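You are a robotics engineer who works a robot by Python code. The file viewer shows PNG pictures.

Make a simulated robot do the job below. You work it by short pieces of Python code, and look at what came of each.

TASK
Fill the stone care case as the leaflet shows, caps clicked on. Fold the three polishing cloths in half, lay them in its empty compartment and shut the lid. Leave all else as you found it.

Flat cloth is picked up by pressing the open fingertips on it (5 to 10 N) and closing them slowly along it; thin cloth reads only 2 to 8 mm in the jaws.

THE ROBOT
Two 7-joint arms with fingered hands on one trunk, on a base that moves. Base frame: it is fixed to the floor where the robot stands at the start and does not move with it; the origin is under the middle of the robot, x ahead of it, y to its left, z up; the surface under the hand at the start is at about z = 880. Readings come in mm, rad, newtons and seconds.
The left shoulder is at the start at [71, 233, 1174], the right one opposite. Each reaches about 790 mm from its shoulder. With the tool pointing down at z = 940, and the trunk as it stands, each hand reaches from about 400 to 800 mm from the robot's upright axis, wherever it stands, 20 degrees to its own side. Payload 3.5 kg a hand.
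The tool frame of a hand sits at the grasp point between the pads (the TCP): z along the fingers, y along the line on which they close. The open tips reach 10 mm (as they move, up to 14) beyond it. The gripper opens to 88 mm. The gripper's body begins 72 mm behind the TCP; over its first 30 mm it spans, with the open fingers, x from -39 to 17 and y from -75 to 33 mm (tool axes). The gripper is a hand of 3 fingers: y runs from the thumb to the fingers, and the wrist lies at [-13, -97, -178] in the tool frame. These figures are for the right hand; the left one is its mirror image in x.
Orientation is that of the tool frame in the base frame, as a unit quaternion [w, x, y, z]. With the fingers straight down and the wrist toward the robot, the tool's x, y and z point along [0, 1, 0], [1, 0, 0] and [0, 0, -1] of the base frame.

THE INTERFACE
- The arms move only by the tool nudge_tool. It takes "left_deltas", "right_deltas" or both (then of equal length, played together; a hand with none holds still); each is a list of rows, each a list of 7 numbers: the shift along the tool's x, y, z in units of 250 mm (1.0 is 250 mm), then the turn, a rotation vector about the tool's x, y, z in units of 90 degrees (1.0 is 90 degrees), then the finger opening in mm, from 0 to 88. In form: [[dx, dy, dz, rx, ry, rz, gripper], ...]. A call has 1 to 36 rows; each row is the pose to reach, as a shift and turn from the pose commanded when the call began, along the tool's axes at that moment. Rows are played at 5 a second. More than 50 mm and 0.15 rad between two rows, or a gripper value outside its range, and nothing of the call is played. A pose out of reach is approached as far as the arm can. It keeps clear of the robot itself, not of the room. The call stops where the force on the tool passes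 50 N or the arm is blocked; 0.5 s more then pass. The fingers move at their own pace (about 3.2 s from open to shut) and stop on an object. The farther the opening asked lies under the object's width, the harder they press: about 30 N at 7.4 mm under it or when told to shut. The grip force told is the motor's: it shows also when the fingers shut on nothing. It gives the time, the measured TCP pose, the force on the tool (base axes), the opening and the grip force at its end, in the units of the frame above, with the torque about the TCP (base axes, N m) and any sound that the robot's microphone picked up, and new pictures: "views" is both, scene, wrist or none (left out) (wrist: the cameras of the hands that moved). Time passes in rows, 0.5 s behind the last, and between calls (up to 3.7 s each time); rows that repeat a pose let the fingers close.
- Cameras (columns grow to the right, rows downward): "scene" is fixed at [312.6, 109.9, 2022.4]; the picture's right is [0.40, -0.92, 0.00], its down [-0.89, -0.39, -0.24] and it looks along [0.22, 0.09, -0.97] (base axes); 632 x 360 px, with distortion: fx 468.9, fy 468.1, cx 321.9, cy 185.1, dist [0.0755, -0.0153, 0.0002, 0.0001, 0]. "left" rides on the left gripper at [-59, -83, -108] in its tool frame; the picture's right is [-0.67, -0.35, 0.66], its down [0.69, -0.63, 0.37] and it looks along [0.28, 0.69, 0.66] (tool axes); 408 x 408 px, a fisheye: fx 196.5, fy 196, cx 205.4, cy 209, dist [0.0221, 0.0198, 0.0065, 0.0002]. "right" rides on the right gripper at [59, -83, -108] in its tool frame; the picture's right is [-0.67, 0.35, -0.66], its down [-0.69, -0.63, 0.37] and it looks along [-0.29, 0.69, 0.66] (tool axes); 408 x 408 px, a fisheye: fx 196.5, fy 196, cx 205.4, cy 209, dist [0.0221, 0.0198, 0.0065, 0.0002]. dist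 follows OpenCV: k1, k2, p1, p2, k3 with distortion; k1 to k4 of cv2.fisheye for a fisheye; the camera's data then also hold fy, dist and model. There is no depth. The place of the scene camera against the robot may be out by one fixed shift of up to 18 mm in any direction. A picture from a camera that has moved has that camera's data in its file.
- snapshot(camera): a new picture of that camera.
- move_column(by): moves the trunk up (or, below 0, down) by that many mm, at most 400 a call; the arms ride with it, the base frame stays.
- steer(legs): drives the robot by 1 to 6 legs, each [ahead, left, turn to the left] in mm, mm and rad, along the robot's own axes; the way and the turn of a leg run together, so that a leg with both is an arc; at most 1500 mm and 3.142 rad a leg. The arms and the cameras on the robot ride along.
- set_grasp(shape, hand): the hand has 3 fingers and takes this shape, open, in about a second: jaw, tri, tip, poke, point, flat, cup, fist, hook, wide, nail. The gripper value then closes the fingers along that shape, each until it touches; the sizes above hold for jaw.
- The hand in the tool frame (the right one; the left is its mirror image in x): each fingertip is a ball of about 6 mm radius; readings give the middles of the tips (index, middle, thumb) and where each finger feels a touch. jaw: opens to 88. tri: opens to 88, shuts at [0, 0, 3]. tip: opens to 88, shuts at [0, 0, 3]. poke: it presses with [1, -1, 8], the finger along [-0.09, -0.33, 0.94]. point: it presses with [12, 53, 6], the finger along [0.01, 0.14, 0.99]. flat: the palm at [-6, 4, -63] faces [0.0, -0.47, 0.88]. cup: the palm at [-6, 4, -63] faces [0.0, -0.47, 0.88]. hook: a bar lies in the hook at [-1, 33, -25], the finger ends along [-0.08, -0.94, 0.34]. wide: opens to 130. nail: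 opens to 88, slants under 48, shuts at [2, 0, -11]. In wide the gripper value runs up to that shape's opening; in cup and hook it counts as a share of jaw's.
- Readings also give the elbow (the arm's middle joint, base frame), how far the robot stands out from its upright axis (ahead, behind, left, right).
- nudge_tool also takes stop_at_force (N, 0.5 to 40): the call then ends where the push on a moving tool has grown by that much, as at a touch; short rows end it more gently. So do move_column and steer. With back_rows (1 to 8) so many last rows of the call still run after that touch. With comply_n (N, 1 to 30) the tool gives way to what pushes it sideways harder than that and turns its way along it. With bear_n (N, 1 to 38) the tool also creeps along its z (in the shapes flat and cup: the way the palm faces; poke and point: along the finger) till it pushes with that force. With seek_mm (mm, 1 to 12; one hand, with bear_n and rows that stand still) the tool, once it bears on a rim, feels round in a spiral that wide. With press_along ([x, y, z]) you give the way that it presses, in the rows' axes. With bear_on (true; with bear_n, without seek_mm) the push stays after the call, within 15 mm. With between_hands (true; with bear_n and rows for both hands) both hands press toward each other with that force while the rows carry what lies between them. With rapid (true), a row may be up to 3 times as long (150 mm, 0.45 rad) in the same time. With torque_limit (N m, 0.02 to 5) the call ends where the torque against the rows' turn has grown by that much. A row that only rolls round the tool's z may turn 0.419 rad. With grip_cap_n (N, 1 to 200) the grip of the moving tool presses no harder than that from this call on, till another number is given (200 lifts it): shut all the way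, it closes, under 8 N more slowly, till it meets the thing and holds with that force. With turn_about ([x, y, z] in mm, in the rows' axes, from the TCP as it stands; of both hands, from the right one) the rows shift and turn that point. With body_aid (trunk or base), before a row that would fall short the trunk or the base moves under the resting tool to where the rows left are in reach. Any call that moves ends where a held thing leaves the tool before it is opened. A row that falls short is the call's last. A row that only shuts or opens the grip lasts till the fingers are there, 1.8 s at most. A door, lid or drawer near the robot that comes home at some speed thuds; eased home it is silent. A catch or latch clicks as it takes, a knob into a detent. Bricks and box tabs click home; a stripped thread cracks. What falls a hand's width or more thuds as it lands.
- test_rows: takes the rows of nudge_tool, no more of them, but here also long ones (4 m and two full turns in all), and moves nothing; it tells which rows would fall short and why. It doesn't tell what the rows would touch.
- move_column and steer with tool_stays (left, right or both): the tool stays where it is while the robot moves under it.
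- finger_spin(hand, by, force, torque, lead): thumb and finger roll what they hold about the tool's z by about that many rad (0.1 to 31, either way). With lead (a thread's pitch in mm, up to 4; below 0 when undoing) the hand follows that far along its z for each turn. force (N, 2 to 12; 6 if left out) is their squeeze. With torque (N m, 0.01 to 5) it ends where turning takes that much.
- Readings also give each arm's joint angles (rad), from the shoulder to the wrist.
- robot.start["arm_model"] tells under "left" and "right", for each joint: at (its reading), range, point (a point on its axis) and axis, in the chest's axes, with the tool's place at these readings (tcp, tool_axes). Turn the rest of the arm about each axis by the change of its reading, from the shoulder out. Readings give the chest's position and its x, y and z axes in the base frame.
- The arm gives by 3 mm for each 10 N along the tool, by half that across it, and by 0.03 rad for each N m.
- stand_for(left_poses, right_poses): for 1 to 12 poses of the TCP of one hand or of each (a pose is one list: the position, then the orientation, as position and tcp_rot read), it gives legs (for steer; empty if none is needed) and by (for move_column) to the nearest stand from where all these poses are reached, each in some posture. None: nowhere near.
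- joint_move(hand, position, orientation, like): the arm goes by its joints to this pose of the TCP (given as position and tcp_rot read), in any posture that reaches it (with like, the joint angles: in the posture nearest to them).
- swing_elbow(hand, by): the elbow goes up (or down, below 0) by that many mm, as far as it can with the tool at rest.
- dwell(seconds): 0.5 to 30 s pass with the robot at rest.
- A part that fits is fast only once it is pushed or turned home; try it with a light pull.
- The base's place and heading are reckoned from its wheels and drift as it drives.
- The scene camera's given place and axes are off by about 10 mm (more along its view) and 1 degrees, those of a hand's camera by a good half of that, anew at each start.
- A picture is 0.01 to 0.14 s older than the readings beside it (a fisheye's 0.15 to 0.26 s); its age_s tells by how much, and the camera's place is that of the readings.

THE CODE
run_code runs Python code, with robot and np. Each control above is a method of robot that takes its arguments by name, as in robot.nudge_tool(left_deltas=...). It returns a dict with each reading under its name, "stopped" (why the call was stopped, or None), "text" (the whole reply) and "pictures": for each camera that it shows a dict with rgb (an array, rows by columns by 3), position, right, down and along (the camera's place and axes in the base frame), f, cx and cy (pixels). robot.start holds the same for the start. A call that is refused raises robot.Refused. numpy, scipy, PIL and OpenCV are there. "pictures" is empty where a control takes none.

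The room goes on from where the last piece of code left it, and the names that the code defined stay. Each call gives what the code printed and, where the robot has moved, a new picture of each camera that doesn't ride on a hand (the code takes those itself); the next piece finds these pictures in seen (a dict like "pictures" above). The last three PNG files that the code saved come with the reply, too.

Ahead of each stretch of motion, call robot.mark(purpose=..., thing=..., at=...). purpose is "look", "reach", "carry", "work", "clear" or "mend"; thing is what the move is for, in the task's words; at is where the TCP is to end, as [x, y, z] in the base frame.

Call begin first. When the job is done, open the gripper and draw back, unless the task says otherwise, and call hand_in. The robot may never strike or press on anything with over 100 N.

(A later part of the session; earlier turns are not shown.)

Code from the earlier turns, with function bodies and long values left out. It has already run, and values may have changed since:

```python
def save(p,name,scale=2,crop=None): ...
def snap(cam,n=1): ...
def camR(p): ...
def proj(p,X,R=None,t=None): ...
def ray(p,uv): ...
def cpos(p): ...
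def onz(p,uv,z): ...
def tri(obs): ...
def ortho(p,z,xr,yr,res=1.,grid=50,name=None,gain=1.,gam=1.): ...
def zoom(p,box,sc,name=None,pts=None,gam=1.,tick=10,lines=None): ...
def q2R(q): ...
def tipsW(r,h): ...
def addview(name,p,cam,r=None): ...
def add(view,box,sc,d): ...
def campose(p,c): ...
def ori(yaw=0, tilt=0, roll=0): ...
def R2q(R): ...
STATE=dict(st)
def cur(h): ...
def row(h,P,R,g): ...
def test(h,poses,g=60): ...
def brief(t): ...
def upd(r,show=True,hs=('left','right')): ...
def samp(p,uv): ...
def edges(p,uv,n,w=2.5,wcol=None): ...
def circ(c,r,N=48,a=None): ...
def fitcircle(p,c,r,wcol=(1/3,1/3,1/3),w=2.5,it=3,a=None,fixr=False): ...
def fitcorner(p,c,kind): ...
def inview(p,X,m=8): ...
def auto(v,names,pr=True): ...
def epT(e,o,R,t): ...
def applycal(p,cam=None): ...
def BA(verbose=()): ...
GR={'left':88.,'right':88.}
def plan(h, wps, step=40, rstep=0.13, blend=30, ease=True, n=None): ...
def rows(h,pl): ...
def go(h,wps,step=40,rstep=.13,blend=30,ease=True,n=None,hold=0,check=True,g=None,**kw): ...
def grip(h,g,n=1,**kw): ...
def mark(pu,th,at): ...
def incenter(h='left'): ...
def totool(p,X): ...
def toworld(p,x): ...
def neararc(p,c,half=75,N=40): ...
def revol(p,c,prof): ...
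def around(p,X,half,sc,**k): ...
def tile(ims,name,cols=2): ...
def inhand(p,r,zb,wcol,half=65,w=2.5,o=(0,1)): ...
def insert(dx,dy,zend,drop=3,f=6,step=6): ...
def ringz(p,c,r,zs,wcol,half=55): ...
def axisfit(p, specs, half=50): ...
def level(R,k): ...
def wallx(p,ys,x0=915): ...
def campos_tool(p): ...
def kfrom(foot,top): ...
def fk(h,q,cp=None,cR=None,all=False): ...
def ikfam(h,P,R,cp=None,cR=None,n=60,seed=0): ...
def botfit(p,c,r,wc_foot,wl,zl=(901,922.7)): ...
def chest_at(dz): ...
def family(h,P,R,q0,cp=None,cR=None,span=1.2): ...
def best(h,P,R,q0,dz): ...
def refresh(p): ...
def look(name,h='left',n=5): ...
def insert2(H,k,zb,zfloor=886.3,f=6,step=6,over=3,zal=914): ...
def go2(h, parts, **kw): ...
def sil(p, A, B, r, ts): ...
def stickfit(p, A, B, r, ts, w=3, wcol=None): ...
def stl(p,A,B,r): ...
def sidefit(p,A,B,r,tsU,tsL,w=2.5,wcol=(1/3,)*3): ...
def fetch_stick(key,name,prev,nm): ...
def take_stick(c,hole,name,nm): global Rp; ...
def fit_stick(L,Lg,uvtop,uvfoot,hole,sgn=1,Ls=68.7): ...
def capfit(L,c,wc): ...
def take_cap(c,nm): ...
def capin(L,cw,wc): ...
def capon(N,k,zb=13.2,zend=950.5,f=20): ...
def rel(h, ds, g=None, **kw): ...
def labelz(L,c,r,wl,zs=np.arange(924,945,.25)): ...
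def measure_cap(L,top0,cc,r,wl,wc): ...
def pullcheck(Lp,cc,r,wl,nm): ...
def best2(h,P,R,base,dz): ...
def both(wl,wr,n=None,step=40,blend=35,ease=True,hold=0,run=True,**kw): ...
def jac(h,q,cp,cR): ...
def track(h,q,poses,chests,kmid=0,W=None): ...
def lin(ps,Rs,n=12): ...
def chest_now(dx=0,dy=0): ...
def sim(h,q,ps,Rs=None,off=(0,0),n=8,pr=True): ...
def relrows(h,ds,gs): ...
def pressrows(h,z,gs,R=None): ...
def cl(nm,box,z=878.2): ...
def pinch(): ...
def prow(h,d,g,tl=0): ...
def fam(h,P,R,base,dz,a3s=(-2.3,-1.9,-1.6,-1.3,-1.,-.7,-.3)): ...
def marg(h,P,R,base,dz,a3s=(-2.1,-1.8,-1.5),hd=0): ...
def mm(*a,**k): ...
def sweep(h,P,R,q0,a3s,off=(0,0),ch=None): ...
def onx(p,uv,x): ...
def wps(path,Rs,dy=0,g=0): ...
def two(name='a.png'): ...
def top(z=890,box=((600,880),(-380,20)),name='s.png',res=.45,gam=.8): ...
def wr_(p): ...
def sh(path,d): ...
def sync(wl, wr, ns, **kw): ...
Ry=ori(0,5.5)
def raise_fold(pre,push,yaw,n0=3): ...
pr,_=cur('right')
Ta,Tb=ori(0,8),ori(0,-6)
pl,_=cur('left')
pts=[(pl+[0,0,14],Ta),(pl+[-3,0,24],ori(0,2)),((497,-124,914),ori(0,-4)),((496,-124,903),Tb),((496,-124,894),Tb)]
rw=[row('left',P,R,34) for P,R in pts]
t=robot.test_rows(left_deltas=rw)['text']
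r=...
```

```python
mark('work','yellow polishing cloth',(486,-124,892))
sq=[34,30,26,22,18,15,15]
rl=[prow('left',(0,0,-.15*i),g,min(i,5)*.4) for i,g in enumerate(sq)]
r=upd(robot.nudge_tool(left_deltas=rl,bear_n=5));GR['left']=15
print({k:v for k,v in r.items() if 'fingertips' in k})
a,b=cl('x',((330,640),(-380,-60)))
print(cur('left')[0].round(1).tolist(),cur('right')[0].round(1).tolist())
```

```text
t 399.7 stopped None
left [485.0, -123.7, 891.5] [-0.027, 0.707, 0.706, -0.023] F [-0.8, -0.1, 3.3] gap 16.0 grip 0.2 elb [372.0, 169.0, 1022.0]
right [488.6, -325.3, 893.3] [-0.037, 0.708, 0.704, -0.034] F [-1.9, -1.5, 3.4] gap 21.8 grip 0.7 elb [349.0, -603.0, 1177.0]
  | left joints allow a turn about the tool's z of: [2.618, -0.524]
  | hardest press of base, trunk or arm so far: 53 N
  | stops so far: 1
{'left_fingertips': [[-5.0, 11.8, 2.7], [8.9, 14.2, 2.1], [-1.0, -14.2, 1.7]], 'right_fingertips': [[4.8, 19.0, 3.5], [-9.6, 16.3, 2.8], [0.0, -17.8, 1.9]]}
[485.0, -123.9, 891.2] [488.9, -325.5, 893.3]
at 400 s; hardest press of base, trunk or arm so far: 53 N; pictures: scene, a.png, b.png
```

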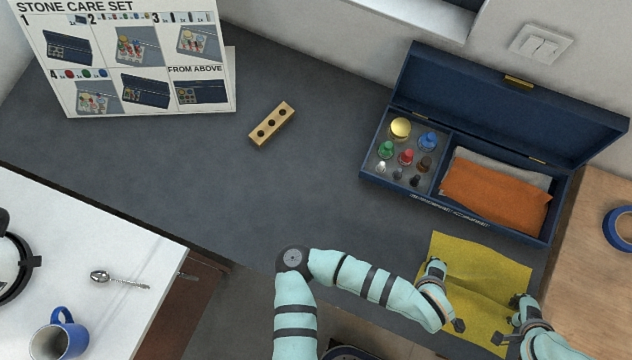

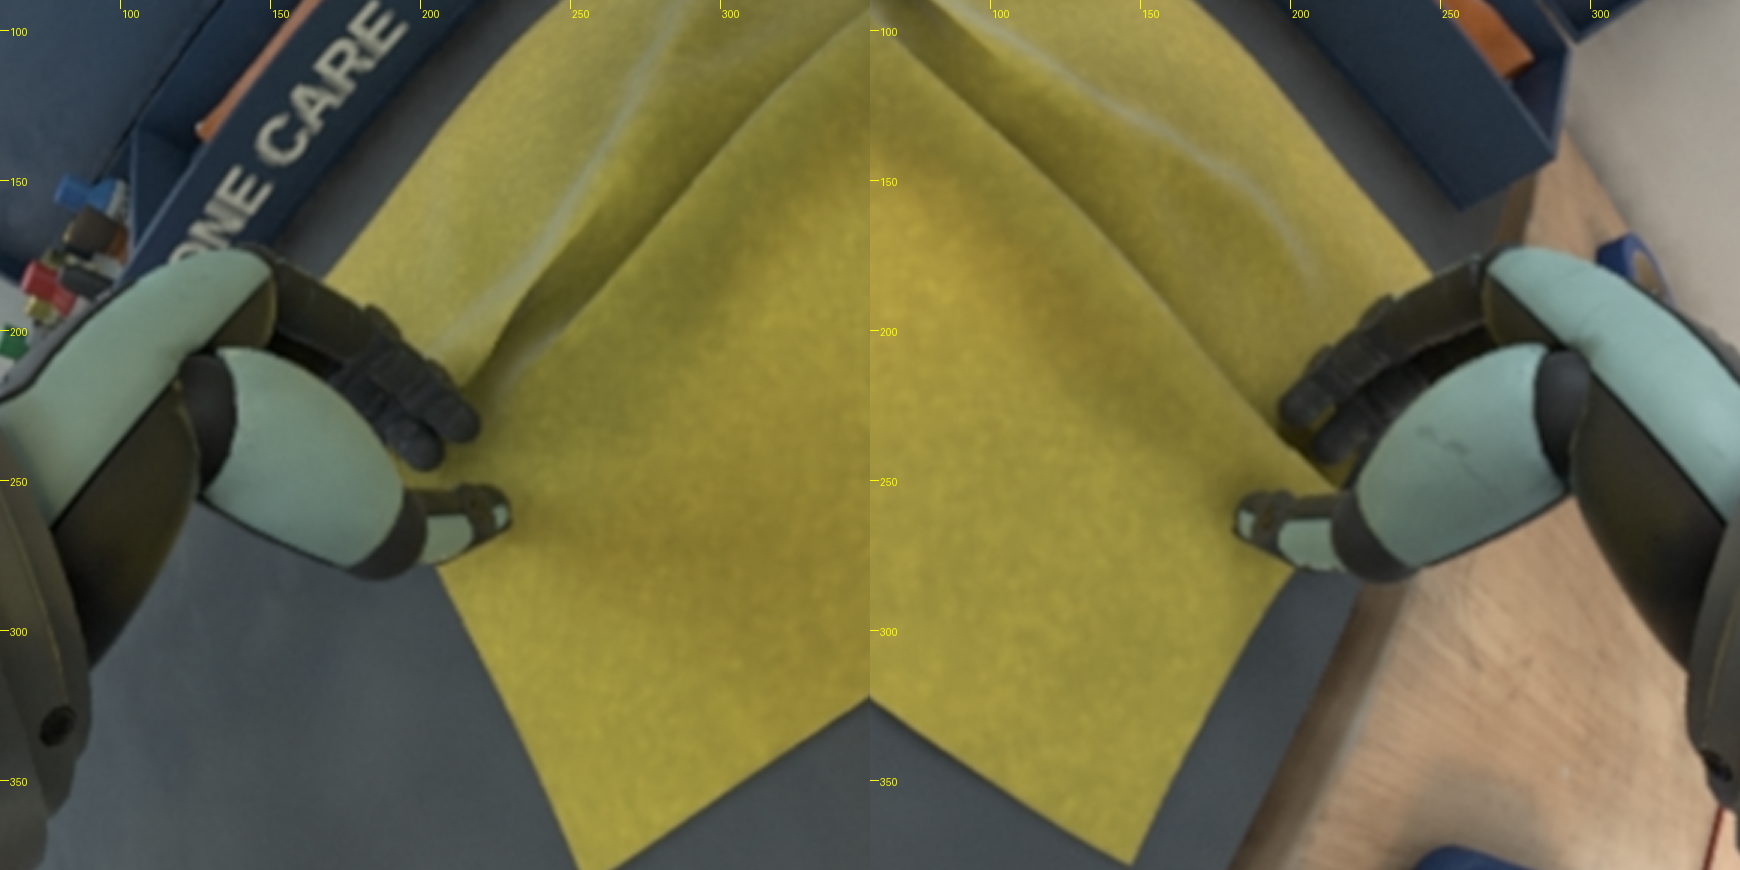

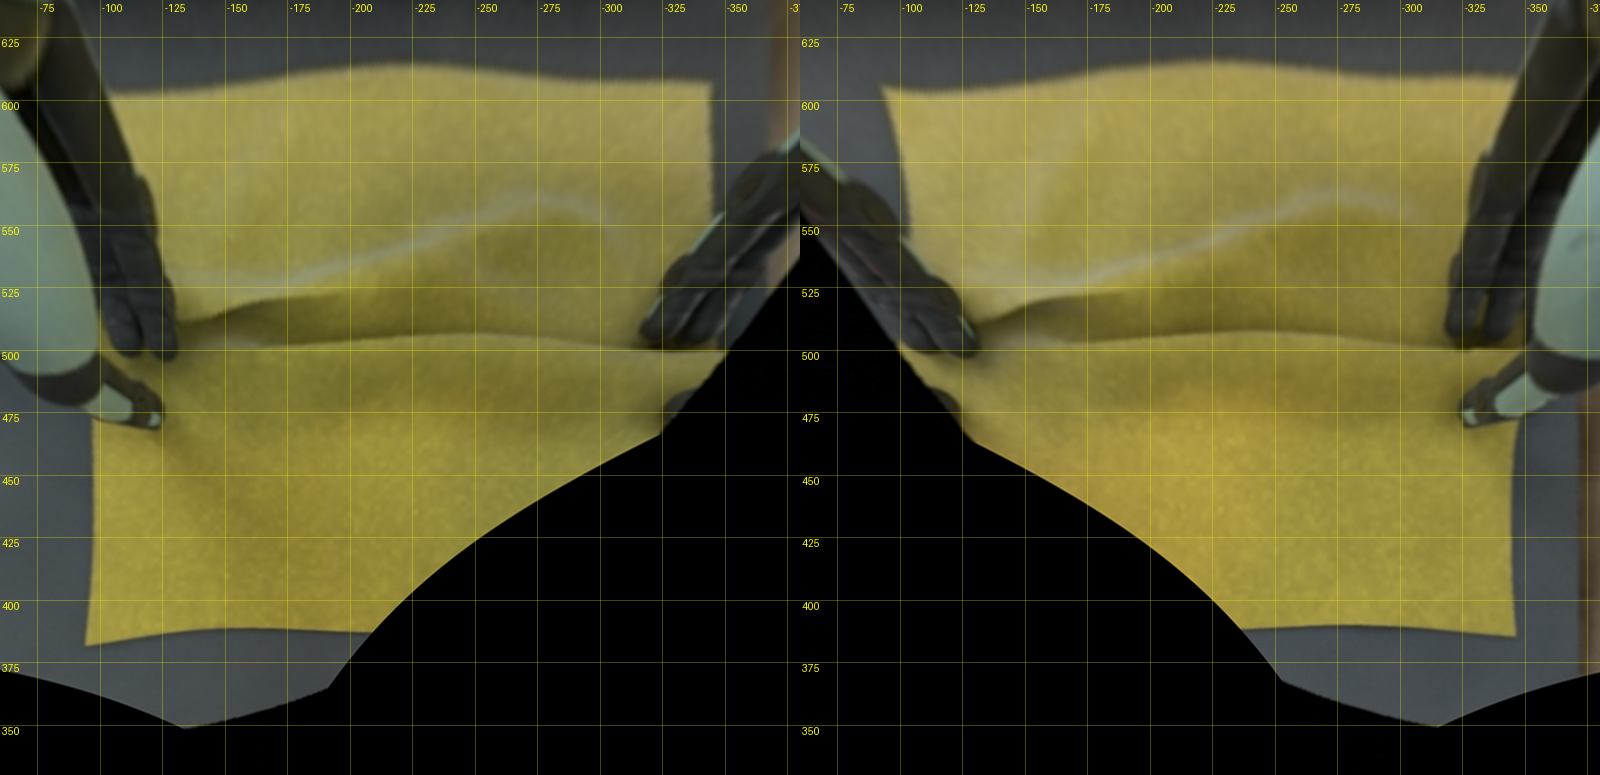

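```python
mark('mend','yellow polishing cloth',(583,-124,894))
pl,_=cur('left')
pts=[(pl+[0,0,16],Tb),((500,-124,920),Tb),((535,-124,916),Tb),((550,-124,903),Tb),((551,-124,894),Tb)]
rw=[row('left',P,R,30) for P,R in pts]
r=upd(robot.nudge_tool(left_deltas=rw),hs=('left',));GR['left']=30
if r['stopped'] is None:
    fr=np.r_[[0]*2,np.linspace(1/5,1,5)]
    r=upd(robot.nudge_tool(left_deltas=relrows('left',[(31*f,0,0) for f in fr],[30]*len(fr)),bear_n=5),hs=('left',))
a,b=cl('x',((330,660),(-380,-60)))
print(cur('left')[0].round(1).tolist(),cur('right')[0].round(1).tolist())
p=top(879,box=((330,660),(-380,-60)),res=.4,gam=1)
```

```text
t 402.1 stopped None
left [551.9, -124.0, 893.4] [-0.037, 0.707, 0.705, -0.036] F [-1.3, -0.6, 1.5] gap 32.1 grip 5.3 elb [377.0, 152.0, 1013.0]
  | left joints allow a turn about the tool's z of: [2.443, -1.571]
  | hardest press of base, trunk or arm so far: 53 N
  | stops so far: 1
t 402.9 stopped stopped in row 2 (left hand): the held thing left the tool; the commanded pose is now the measured one
left [552.6, -123.1, 893.2] [-0.037, 0.707, 0.705, -0.036] F [-0.7, -0.6, 1.0] gap 30.0 grip 0.1 elb [377.0, 153.0, 1013.0]
  | left joints allow a turn about the tool's z of: [2.443, -1.571]
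  | hardest press of base, trunk or arm so far: 53 N
  | stops so far: 1
  | stopped in row 2 (left hand): the held thing left the tool; the commanded pose is now the measured one
[552.7, -123.2, 893.0] [488.9, -325.2, 893.3]
at 403 s; hardest press of base, trunk or arm so far: 53 N; pictures: scene, a.png, b.png, s.png
```

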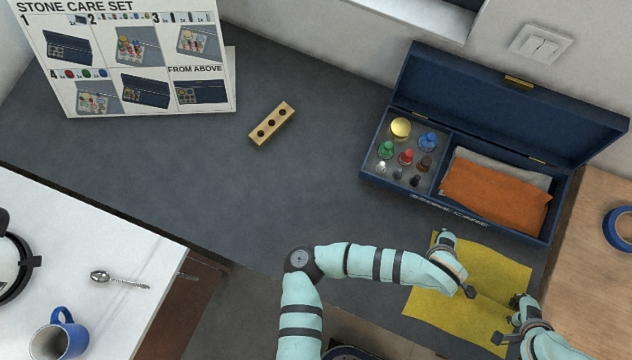

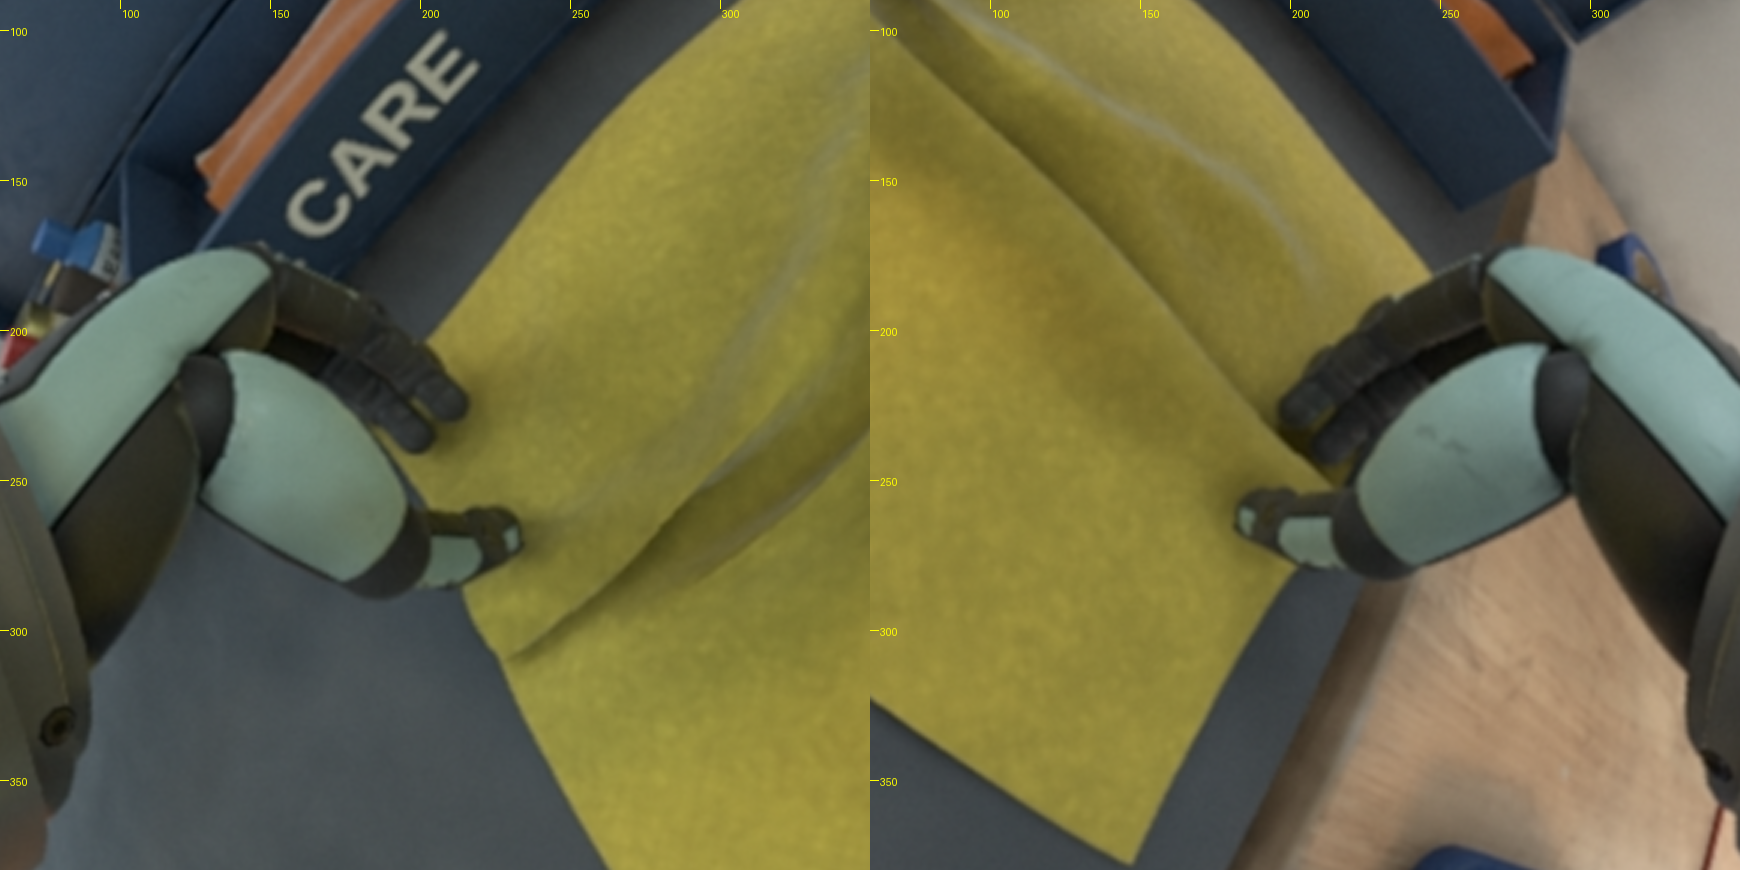

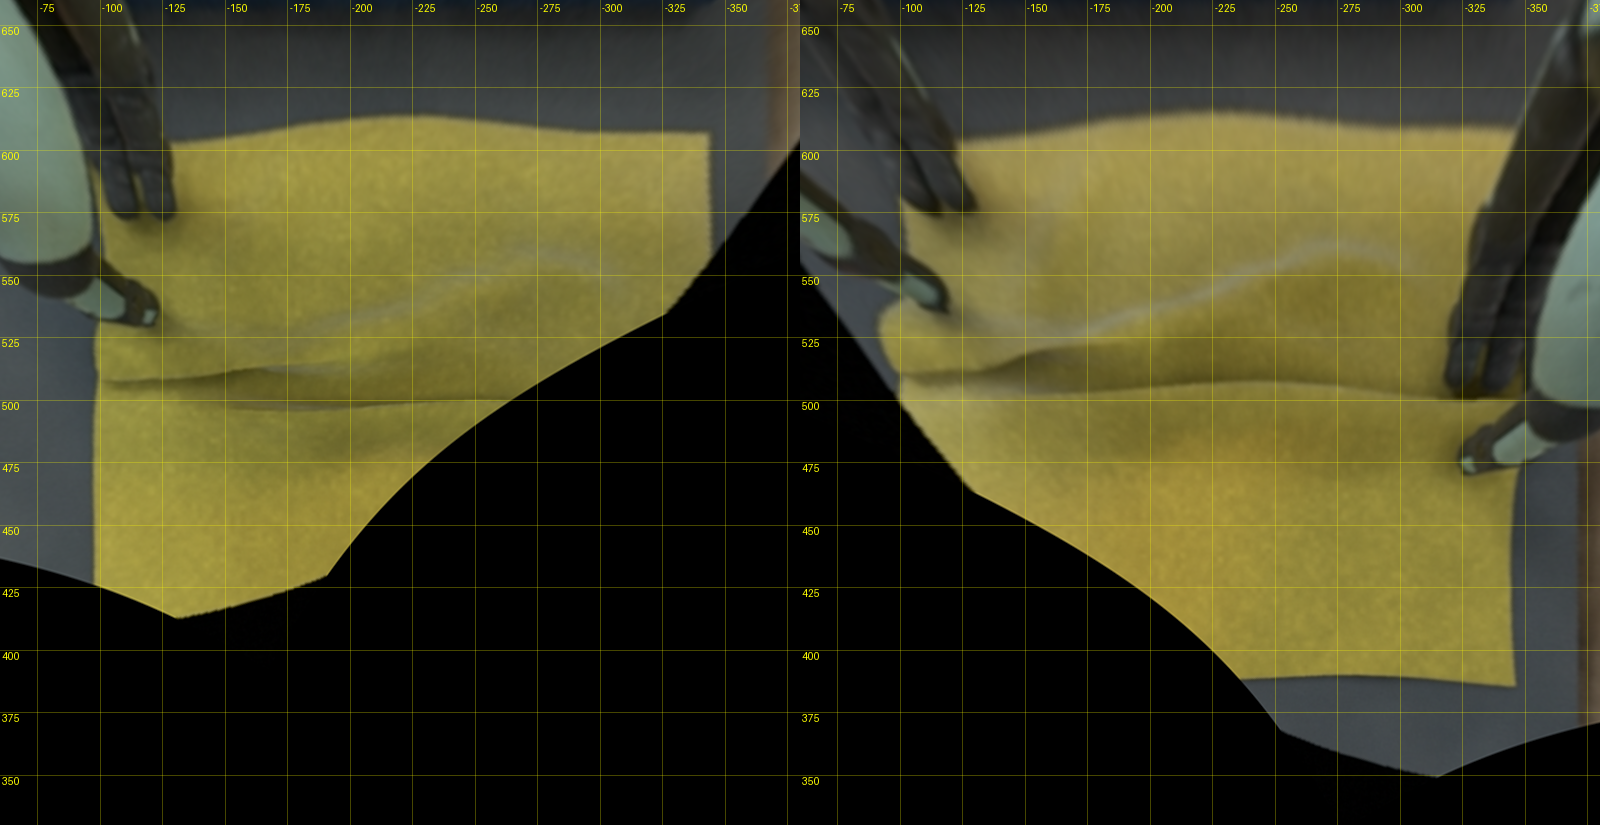

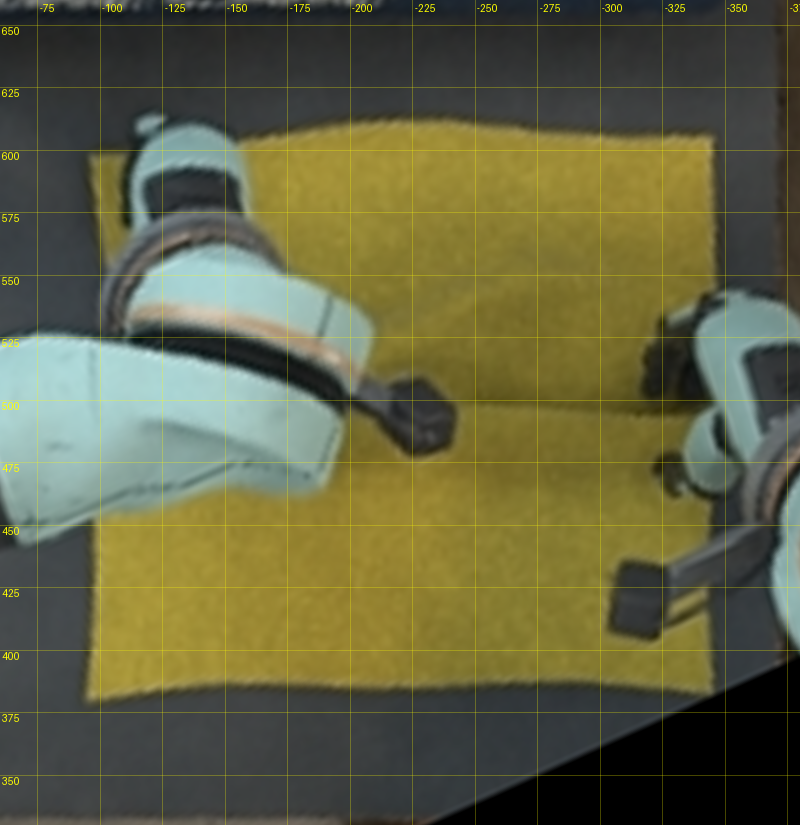

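```python
fr=np.r_[[0]*2,np.linspace(1/5,1,5)]
gs=[34,34,34,34,38,38,38]
r=upd(robot.nudge_tool(left_deltas=[prow('left',(28*f,0,0),g,-2) for f,g in zip(fr,gs)],bear_n=5),hs=('left',));GR['left']=38
a,b=cl('x',((330,660),(-380,-60)))
print(cur('left')[0].round(1).tolist(),cur('right')[0].round(1).tolist())
p=top(879,box=((330,660),(-380,-60)),res=.4,gam=1)
```

```text
t 404.9 stopped None
left [577.7, -124.3, 894.1] [-0.048, 0.707, 0.704, -0.046] F [-7.0, -0.3, 9.7] gap 37.0 grip 0.1 elb [383.0, 140.0, 1015.0]
  | left joints allow a turn about the tool's z of: [2.443, -1.571]
  | hardest press of base, trunk or arm so far: 53 N
  | stops so far: 1
[577.6, -124.5, 894.0] [488.4, -325.2, 893.6]
at 405 s; hardest press of base, trunk or arm so far: 53 N; pictures: scene, a.png, b.png, s.png
```

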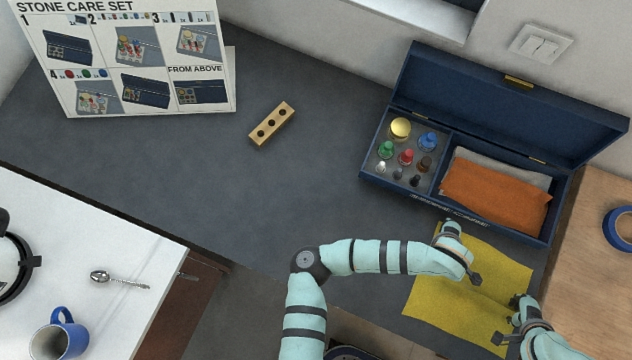

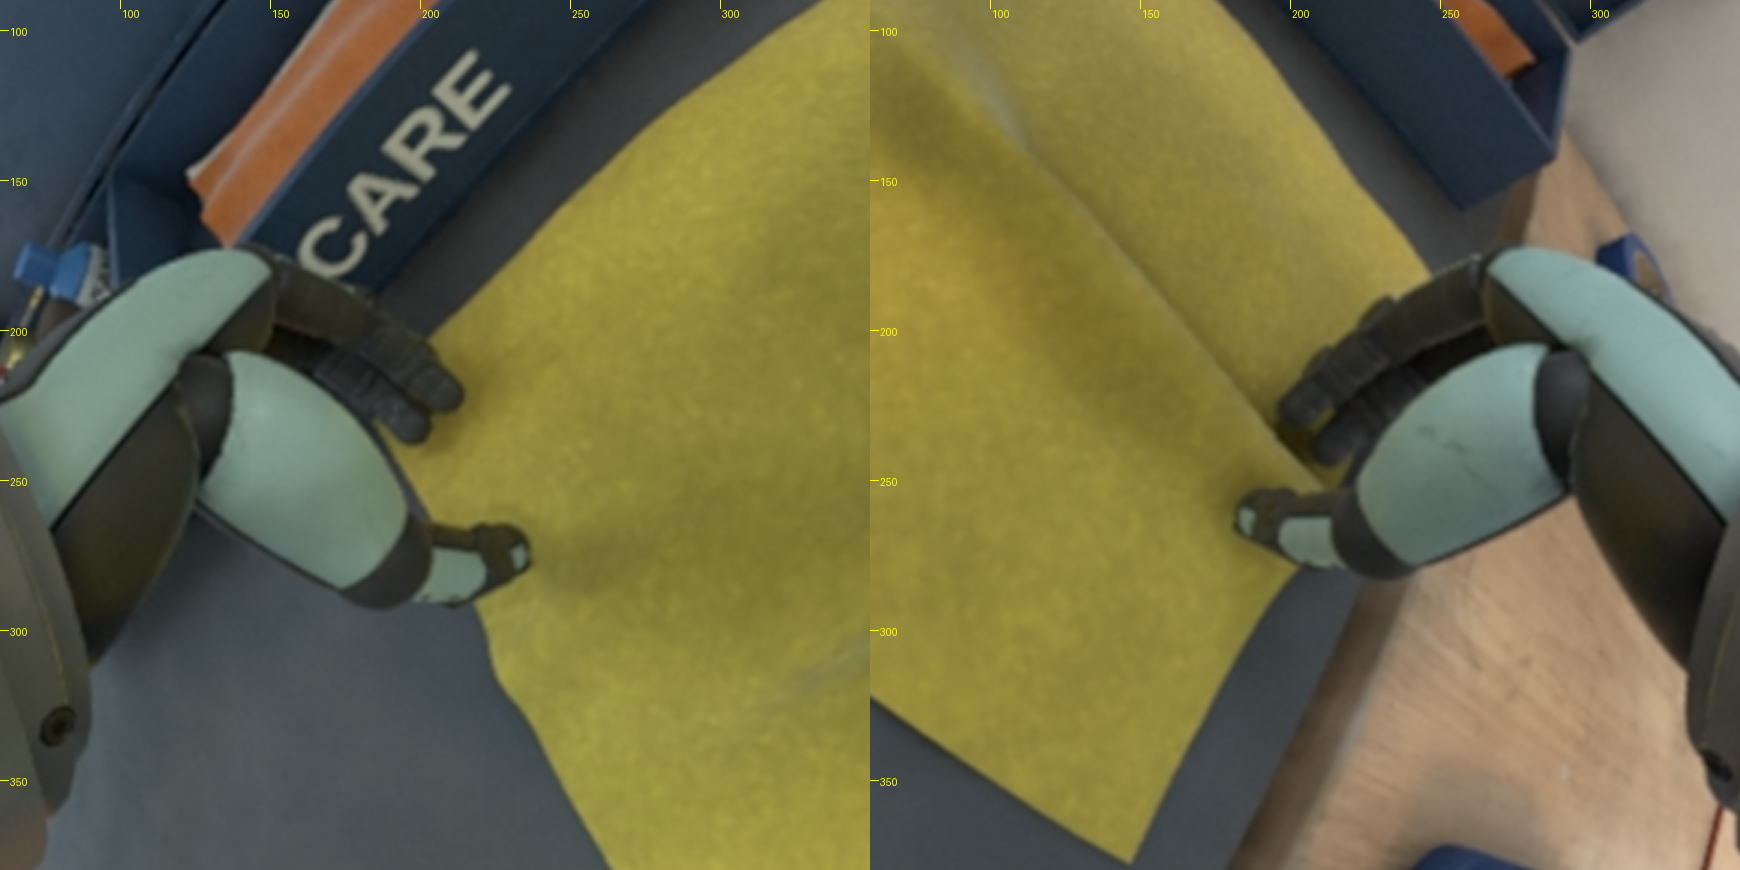

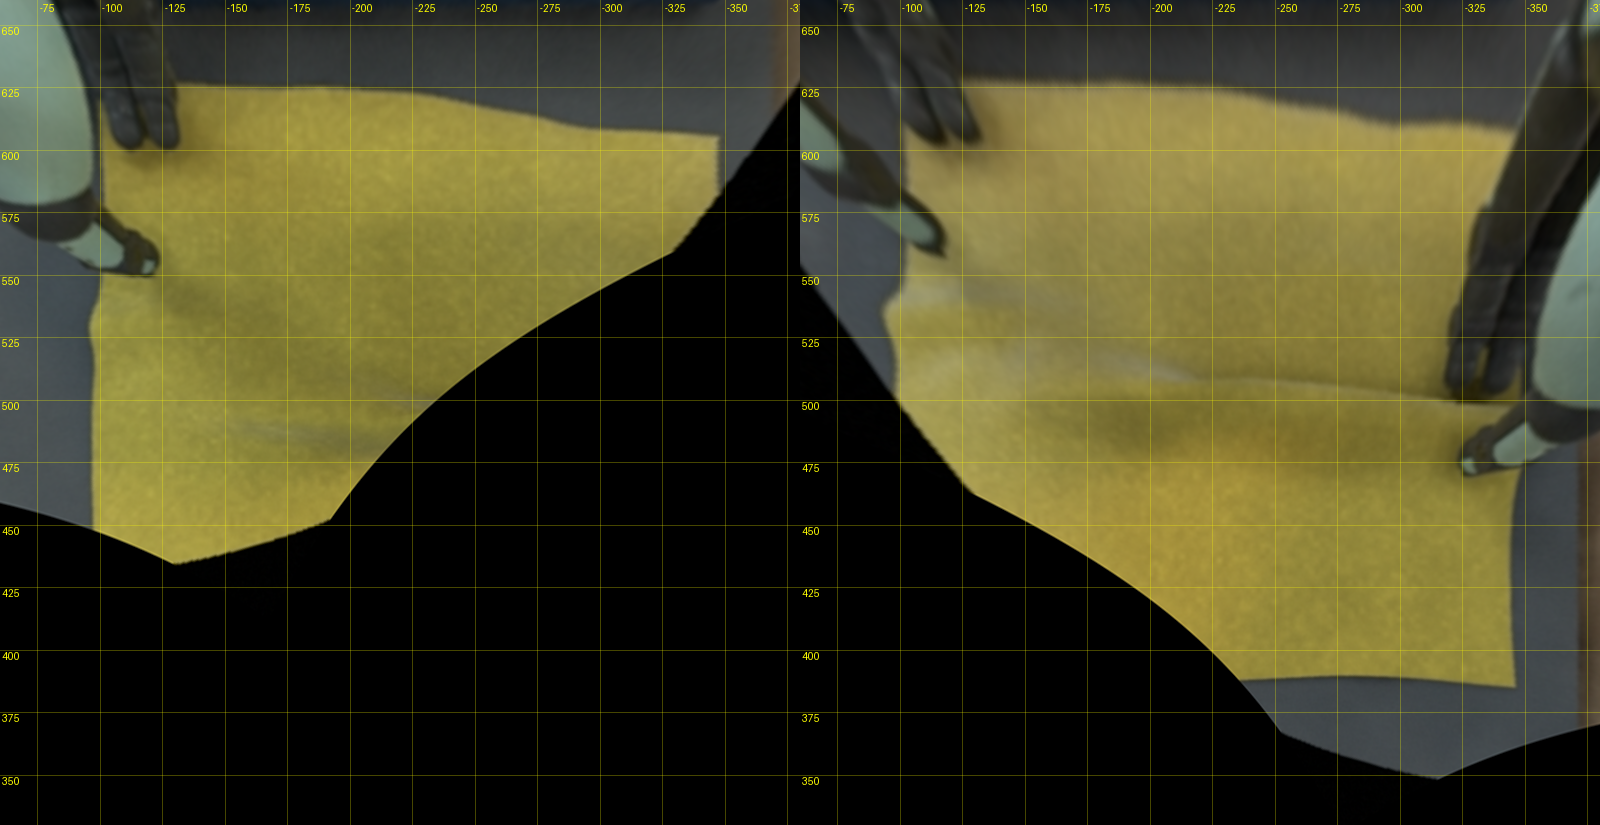

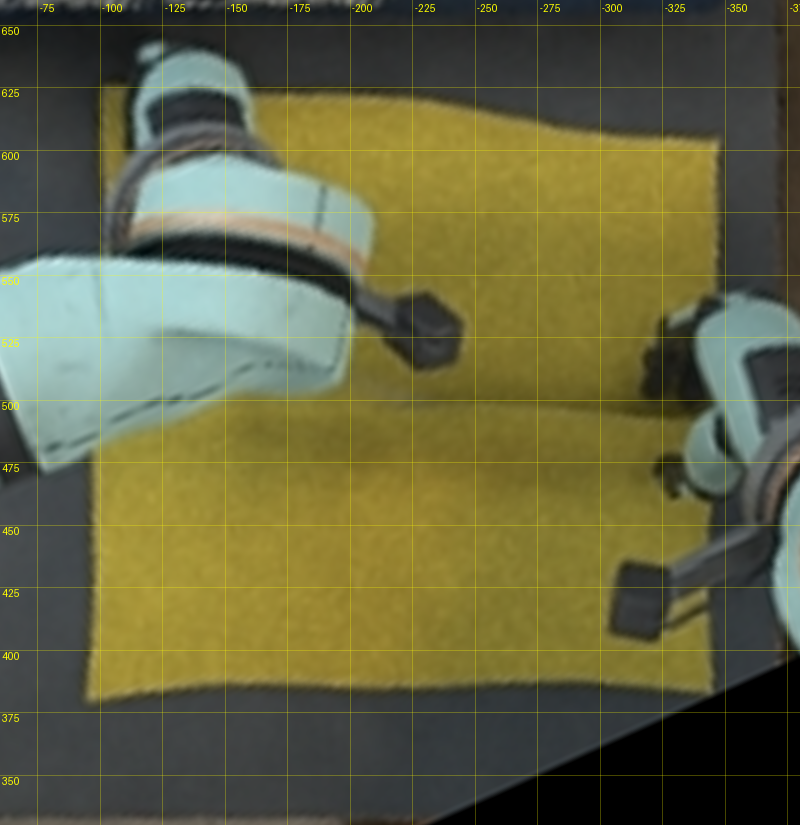

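```python
mark('work','yellow polishing cloth',(479,-124,894))
pl,_=cur('left');Tc=ori(0,-8)
pts=[pl+[-2,0,14],(548,-124,914),(513,-124,911),(505,-124,902),(504.5,-124,895)]
r=upd(robot.nudge_tool(left_deltas=[row('left',P,Tc,41) for P in pts]),hs=('left',));GR['left']=41
if r['stopped'] is None:
    p0=cur('left')[0];fr=np.r_[[0]*2,np.linspace(1/5,1,5)]
    r=upd(robot.nudge_tool(left_deltas=relrows('left',[(-27*f,0,0) for f in fr],[41]*len(fr)),bear_n=5),hs=('left',))
    print({k:v for k,v in r.items() if 'fingertips' in k})
a,b=cl('x',((330,660),(-380,-60)))
print(cur('left')[0].round(1).tolist(),cur('right')[0].round(1).tolist())
```

```text
t 406.2 stopped None
left [507.8, -123.1, 894.2] [-0.049, 0.705, 0.706, -0.051] F [0.7, -1.0, 5.2] gap 42.2 grip 0.0 elb [375.0, 165.0, 1026.0]
  | left joints allow a turn about the tool's z of: [2.443, -1.396]
  | hardest press of base, trunk or arm so far: 53 N
  | stops so far: 1
t 408.1 stopped None
left [481.0, -122.6, 894.6] [-0.05, 0.705, 0.706, -0.052] F [-0.2, -0.1, 2.3] gap 40.9 grip 0.0 elb [374.0, 171.0, 1034.0]
  | left joints allow a turn about the tool's z of: [2.443, -1.396]
  | hardest press of base, trunk or arm so far: 53 N
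  | stops so far: 1
{'left_fingertips': [[-5.1, 26.5, 3.0], [9.3, 25.4, 2.5], [-0.4, -26.9, 1.7]], 'right_fingertips': [[4.9, 15.8, 2.9], [-8.5, 15.5, 3.0], [1.4, -16.1, 1.2]]}
[481.1, -122.7, 894.4] [489.4, -325.3, 893.3]
at 408 s; hardest press of base, trunk or arm so far: 53 N; pictures: scene, a.png, b.png
```

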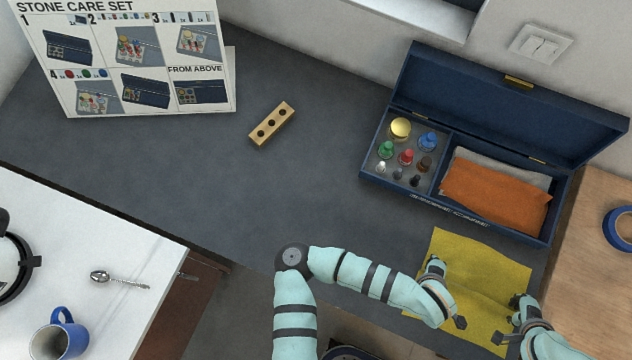

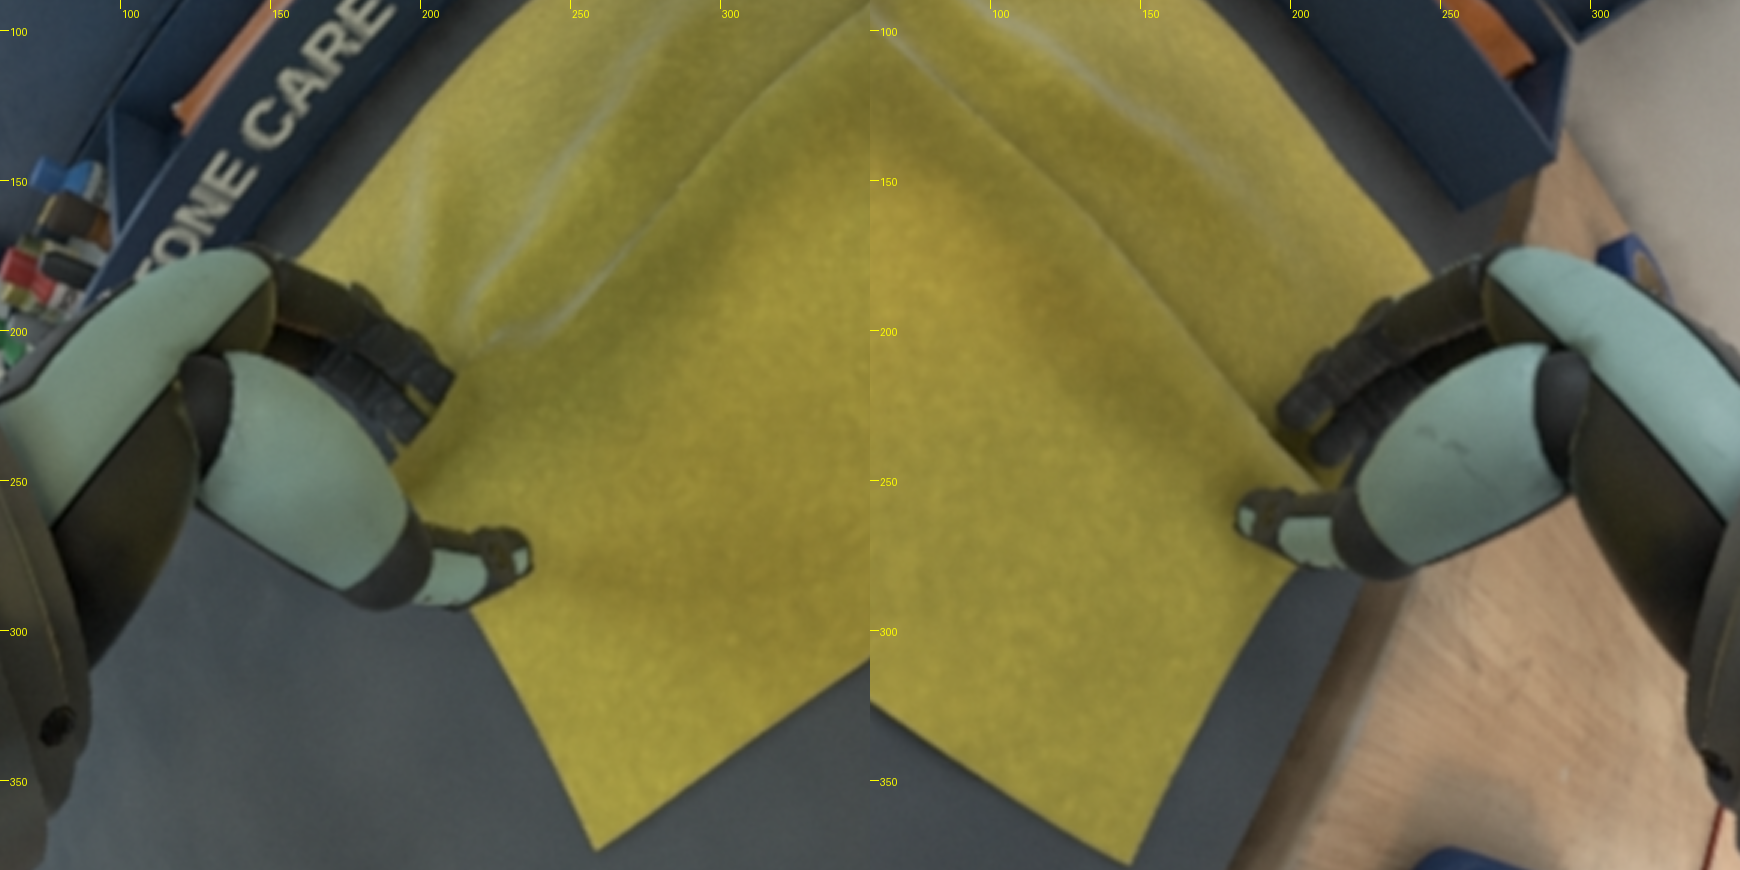

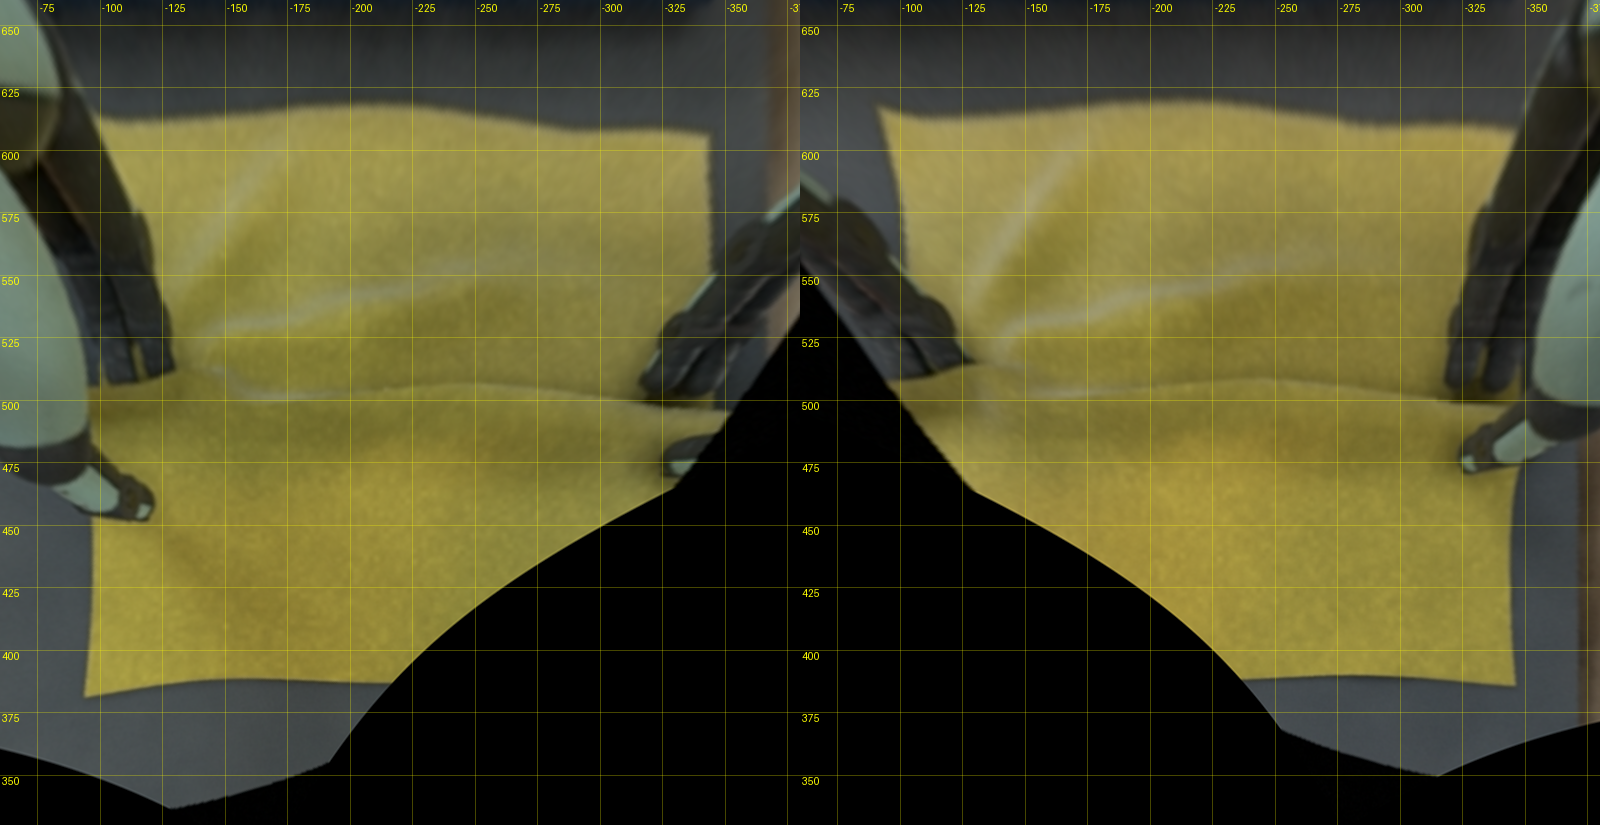

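```python
mark('work','yellow polishing cloth',(494,-124,893))
T3=ori(0,-3)
wl=[((483,-123,894.4),ori(0,-7),36),((485.5,-123,894),ori(0,-6),31),((488,-123.3,893.5),ori(0,-4.5),26),((490,-123.5,893),T3,21),((492,-123.5,892.7),T3,15),((494,-123.5,892.6),T3,0),((494,-123.5,892.6),T3,0)]
pr,Rr=cur('right')
wr=[(pr,Rr,30)]*2+[(pr+[0,0,.2],ori(0,-5),26),(pr,ori(0,-4),21),(pr+[0,0,-.3],T3,15),(pr+[0,0,-.5],T3,0),(pr+[0,0,-.5],T3,0)]
r=upd(robot.nudge_tool(left_deltas=rows('left',wl),right_deltas=rows('right',wr)));GR['left']=GR['right']=0
print({k:v for k,v in r.items() if 'fingertips' in k})
a,b=cl('x',((330,660),(-380,-60)))
print(cur('left')[0].round(1).tolist(),cur('right')[0].round(1).tolist())
```

```text
t 410.8 stopped None
left [493.4, -123.7, 892.6] [-0.02, 0.709, 0.704, -0.018] F [0.8, -0.3, 1.0] gap 5.7 grip 29.8 elb [373.0, 170.0, 1026.0]
right [490.0, -325.2, 892.5] [-0.018, 0.709, 0.705, -0.018] F [-3.2, -2.1, -0.2] gap 0.0 grip 29.7 elb [350.0, -602.0, 1177.0]
  | left joints allow a turn about the tool's z of: [2.618, -0.524]
  | right joints allow a turn about the tool's z of: [5.585, -0.873]
  | hardest press of base, trunk or arm so far: 53 N
  | stops so far: 1
{'left_fingertips': [[-4.9, 6.2, 0.4], [6.9, 0.2, 2.9], [-2.2, -5.6, 0.8]], 'right_fingertips': [[6.3, -0.4, 2.5], [-9.7, -2.7, 1.8], [-1.2, 3.9, 0.6]]}
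[493.4, -124.0, 892.6] [490.0, -325.2, 892.3]
at 419 s; hardest press of base, trunk or arm so far: 53 N; pictures: scene, a.png, b.png
```

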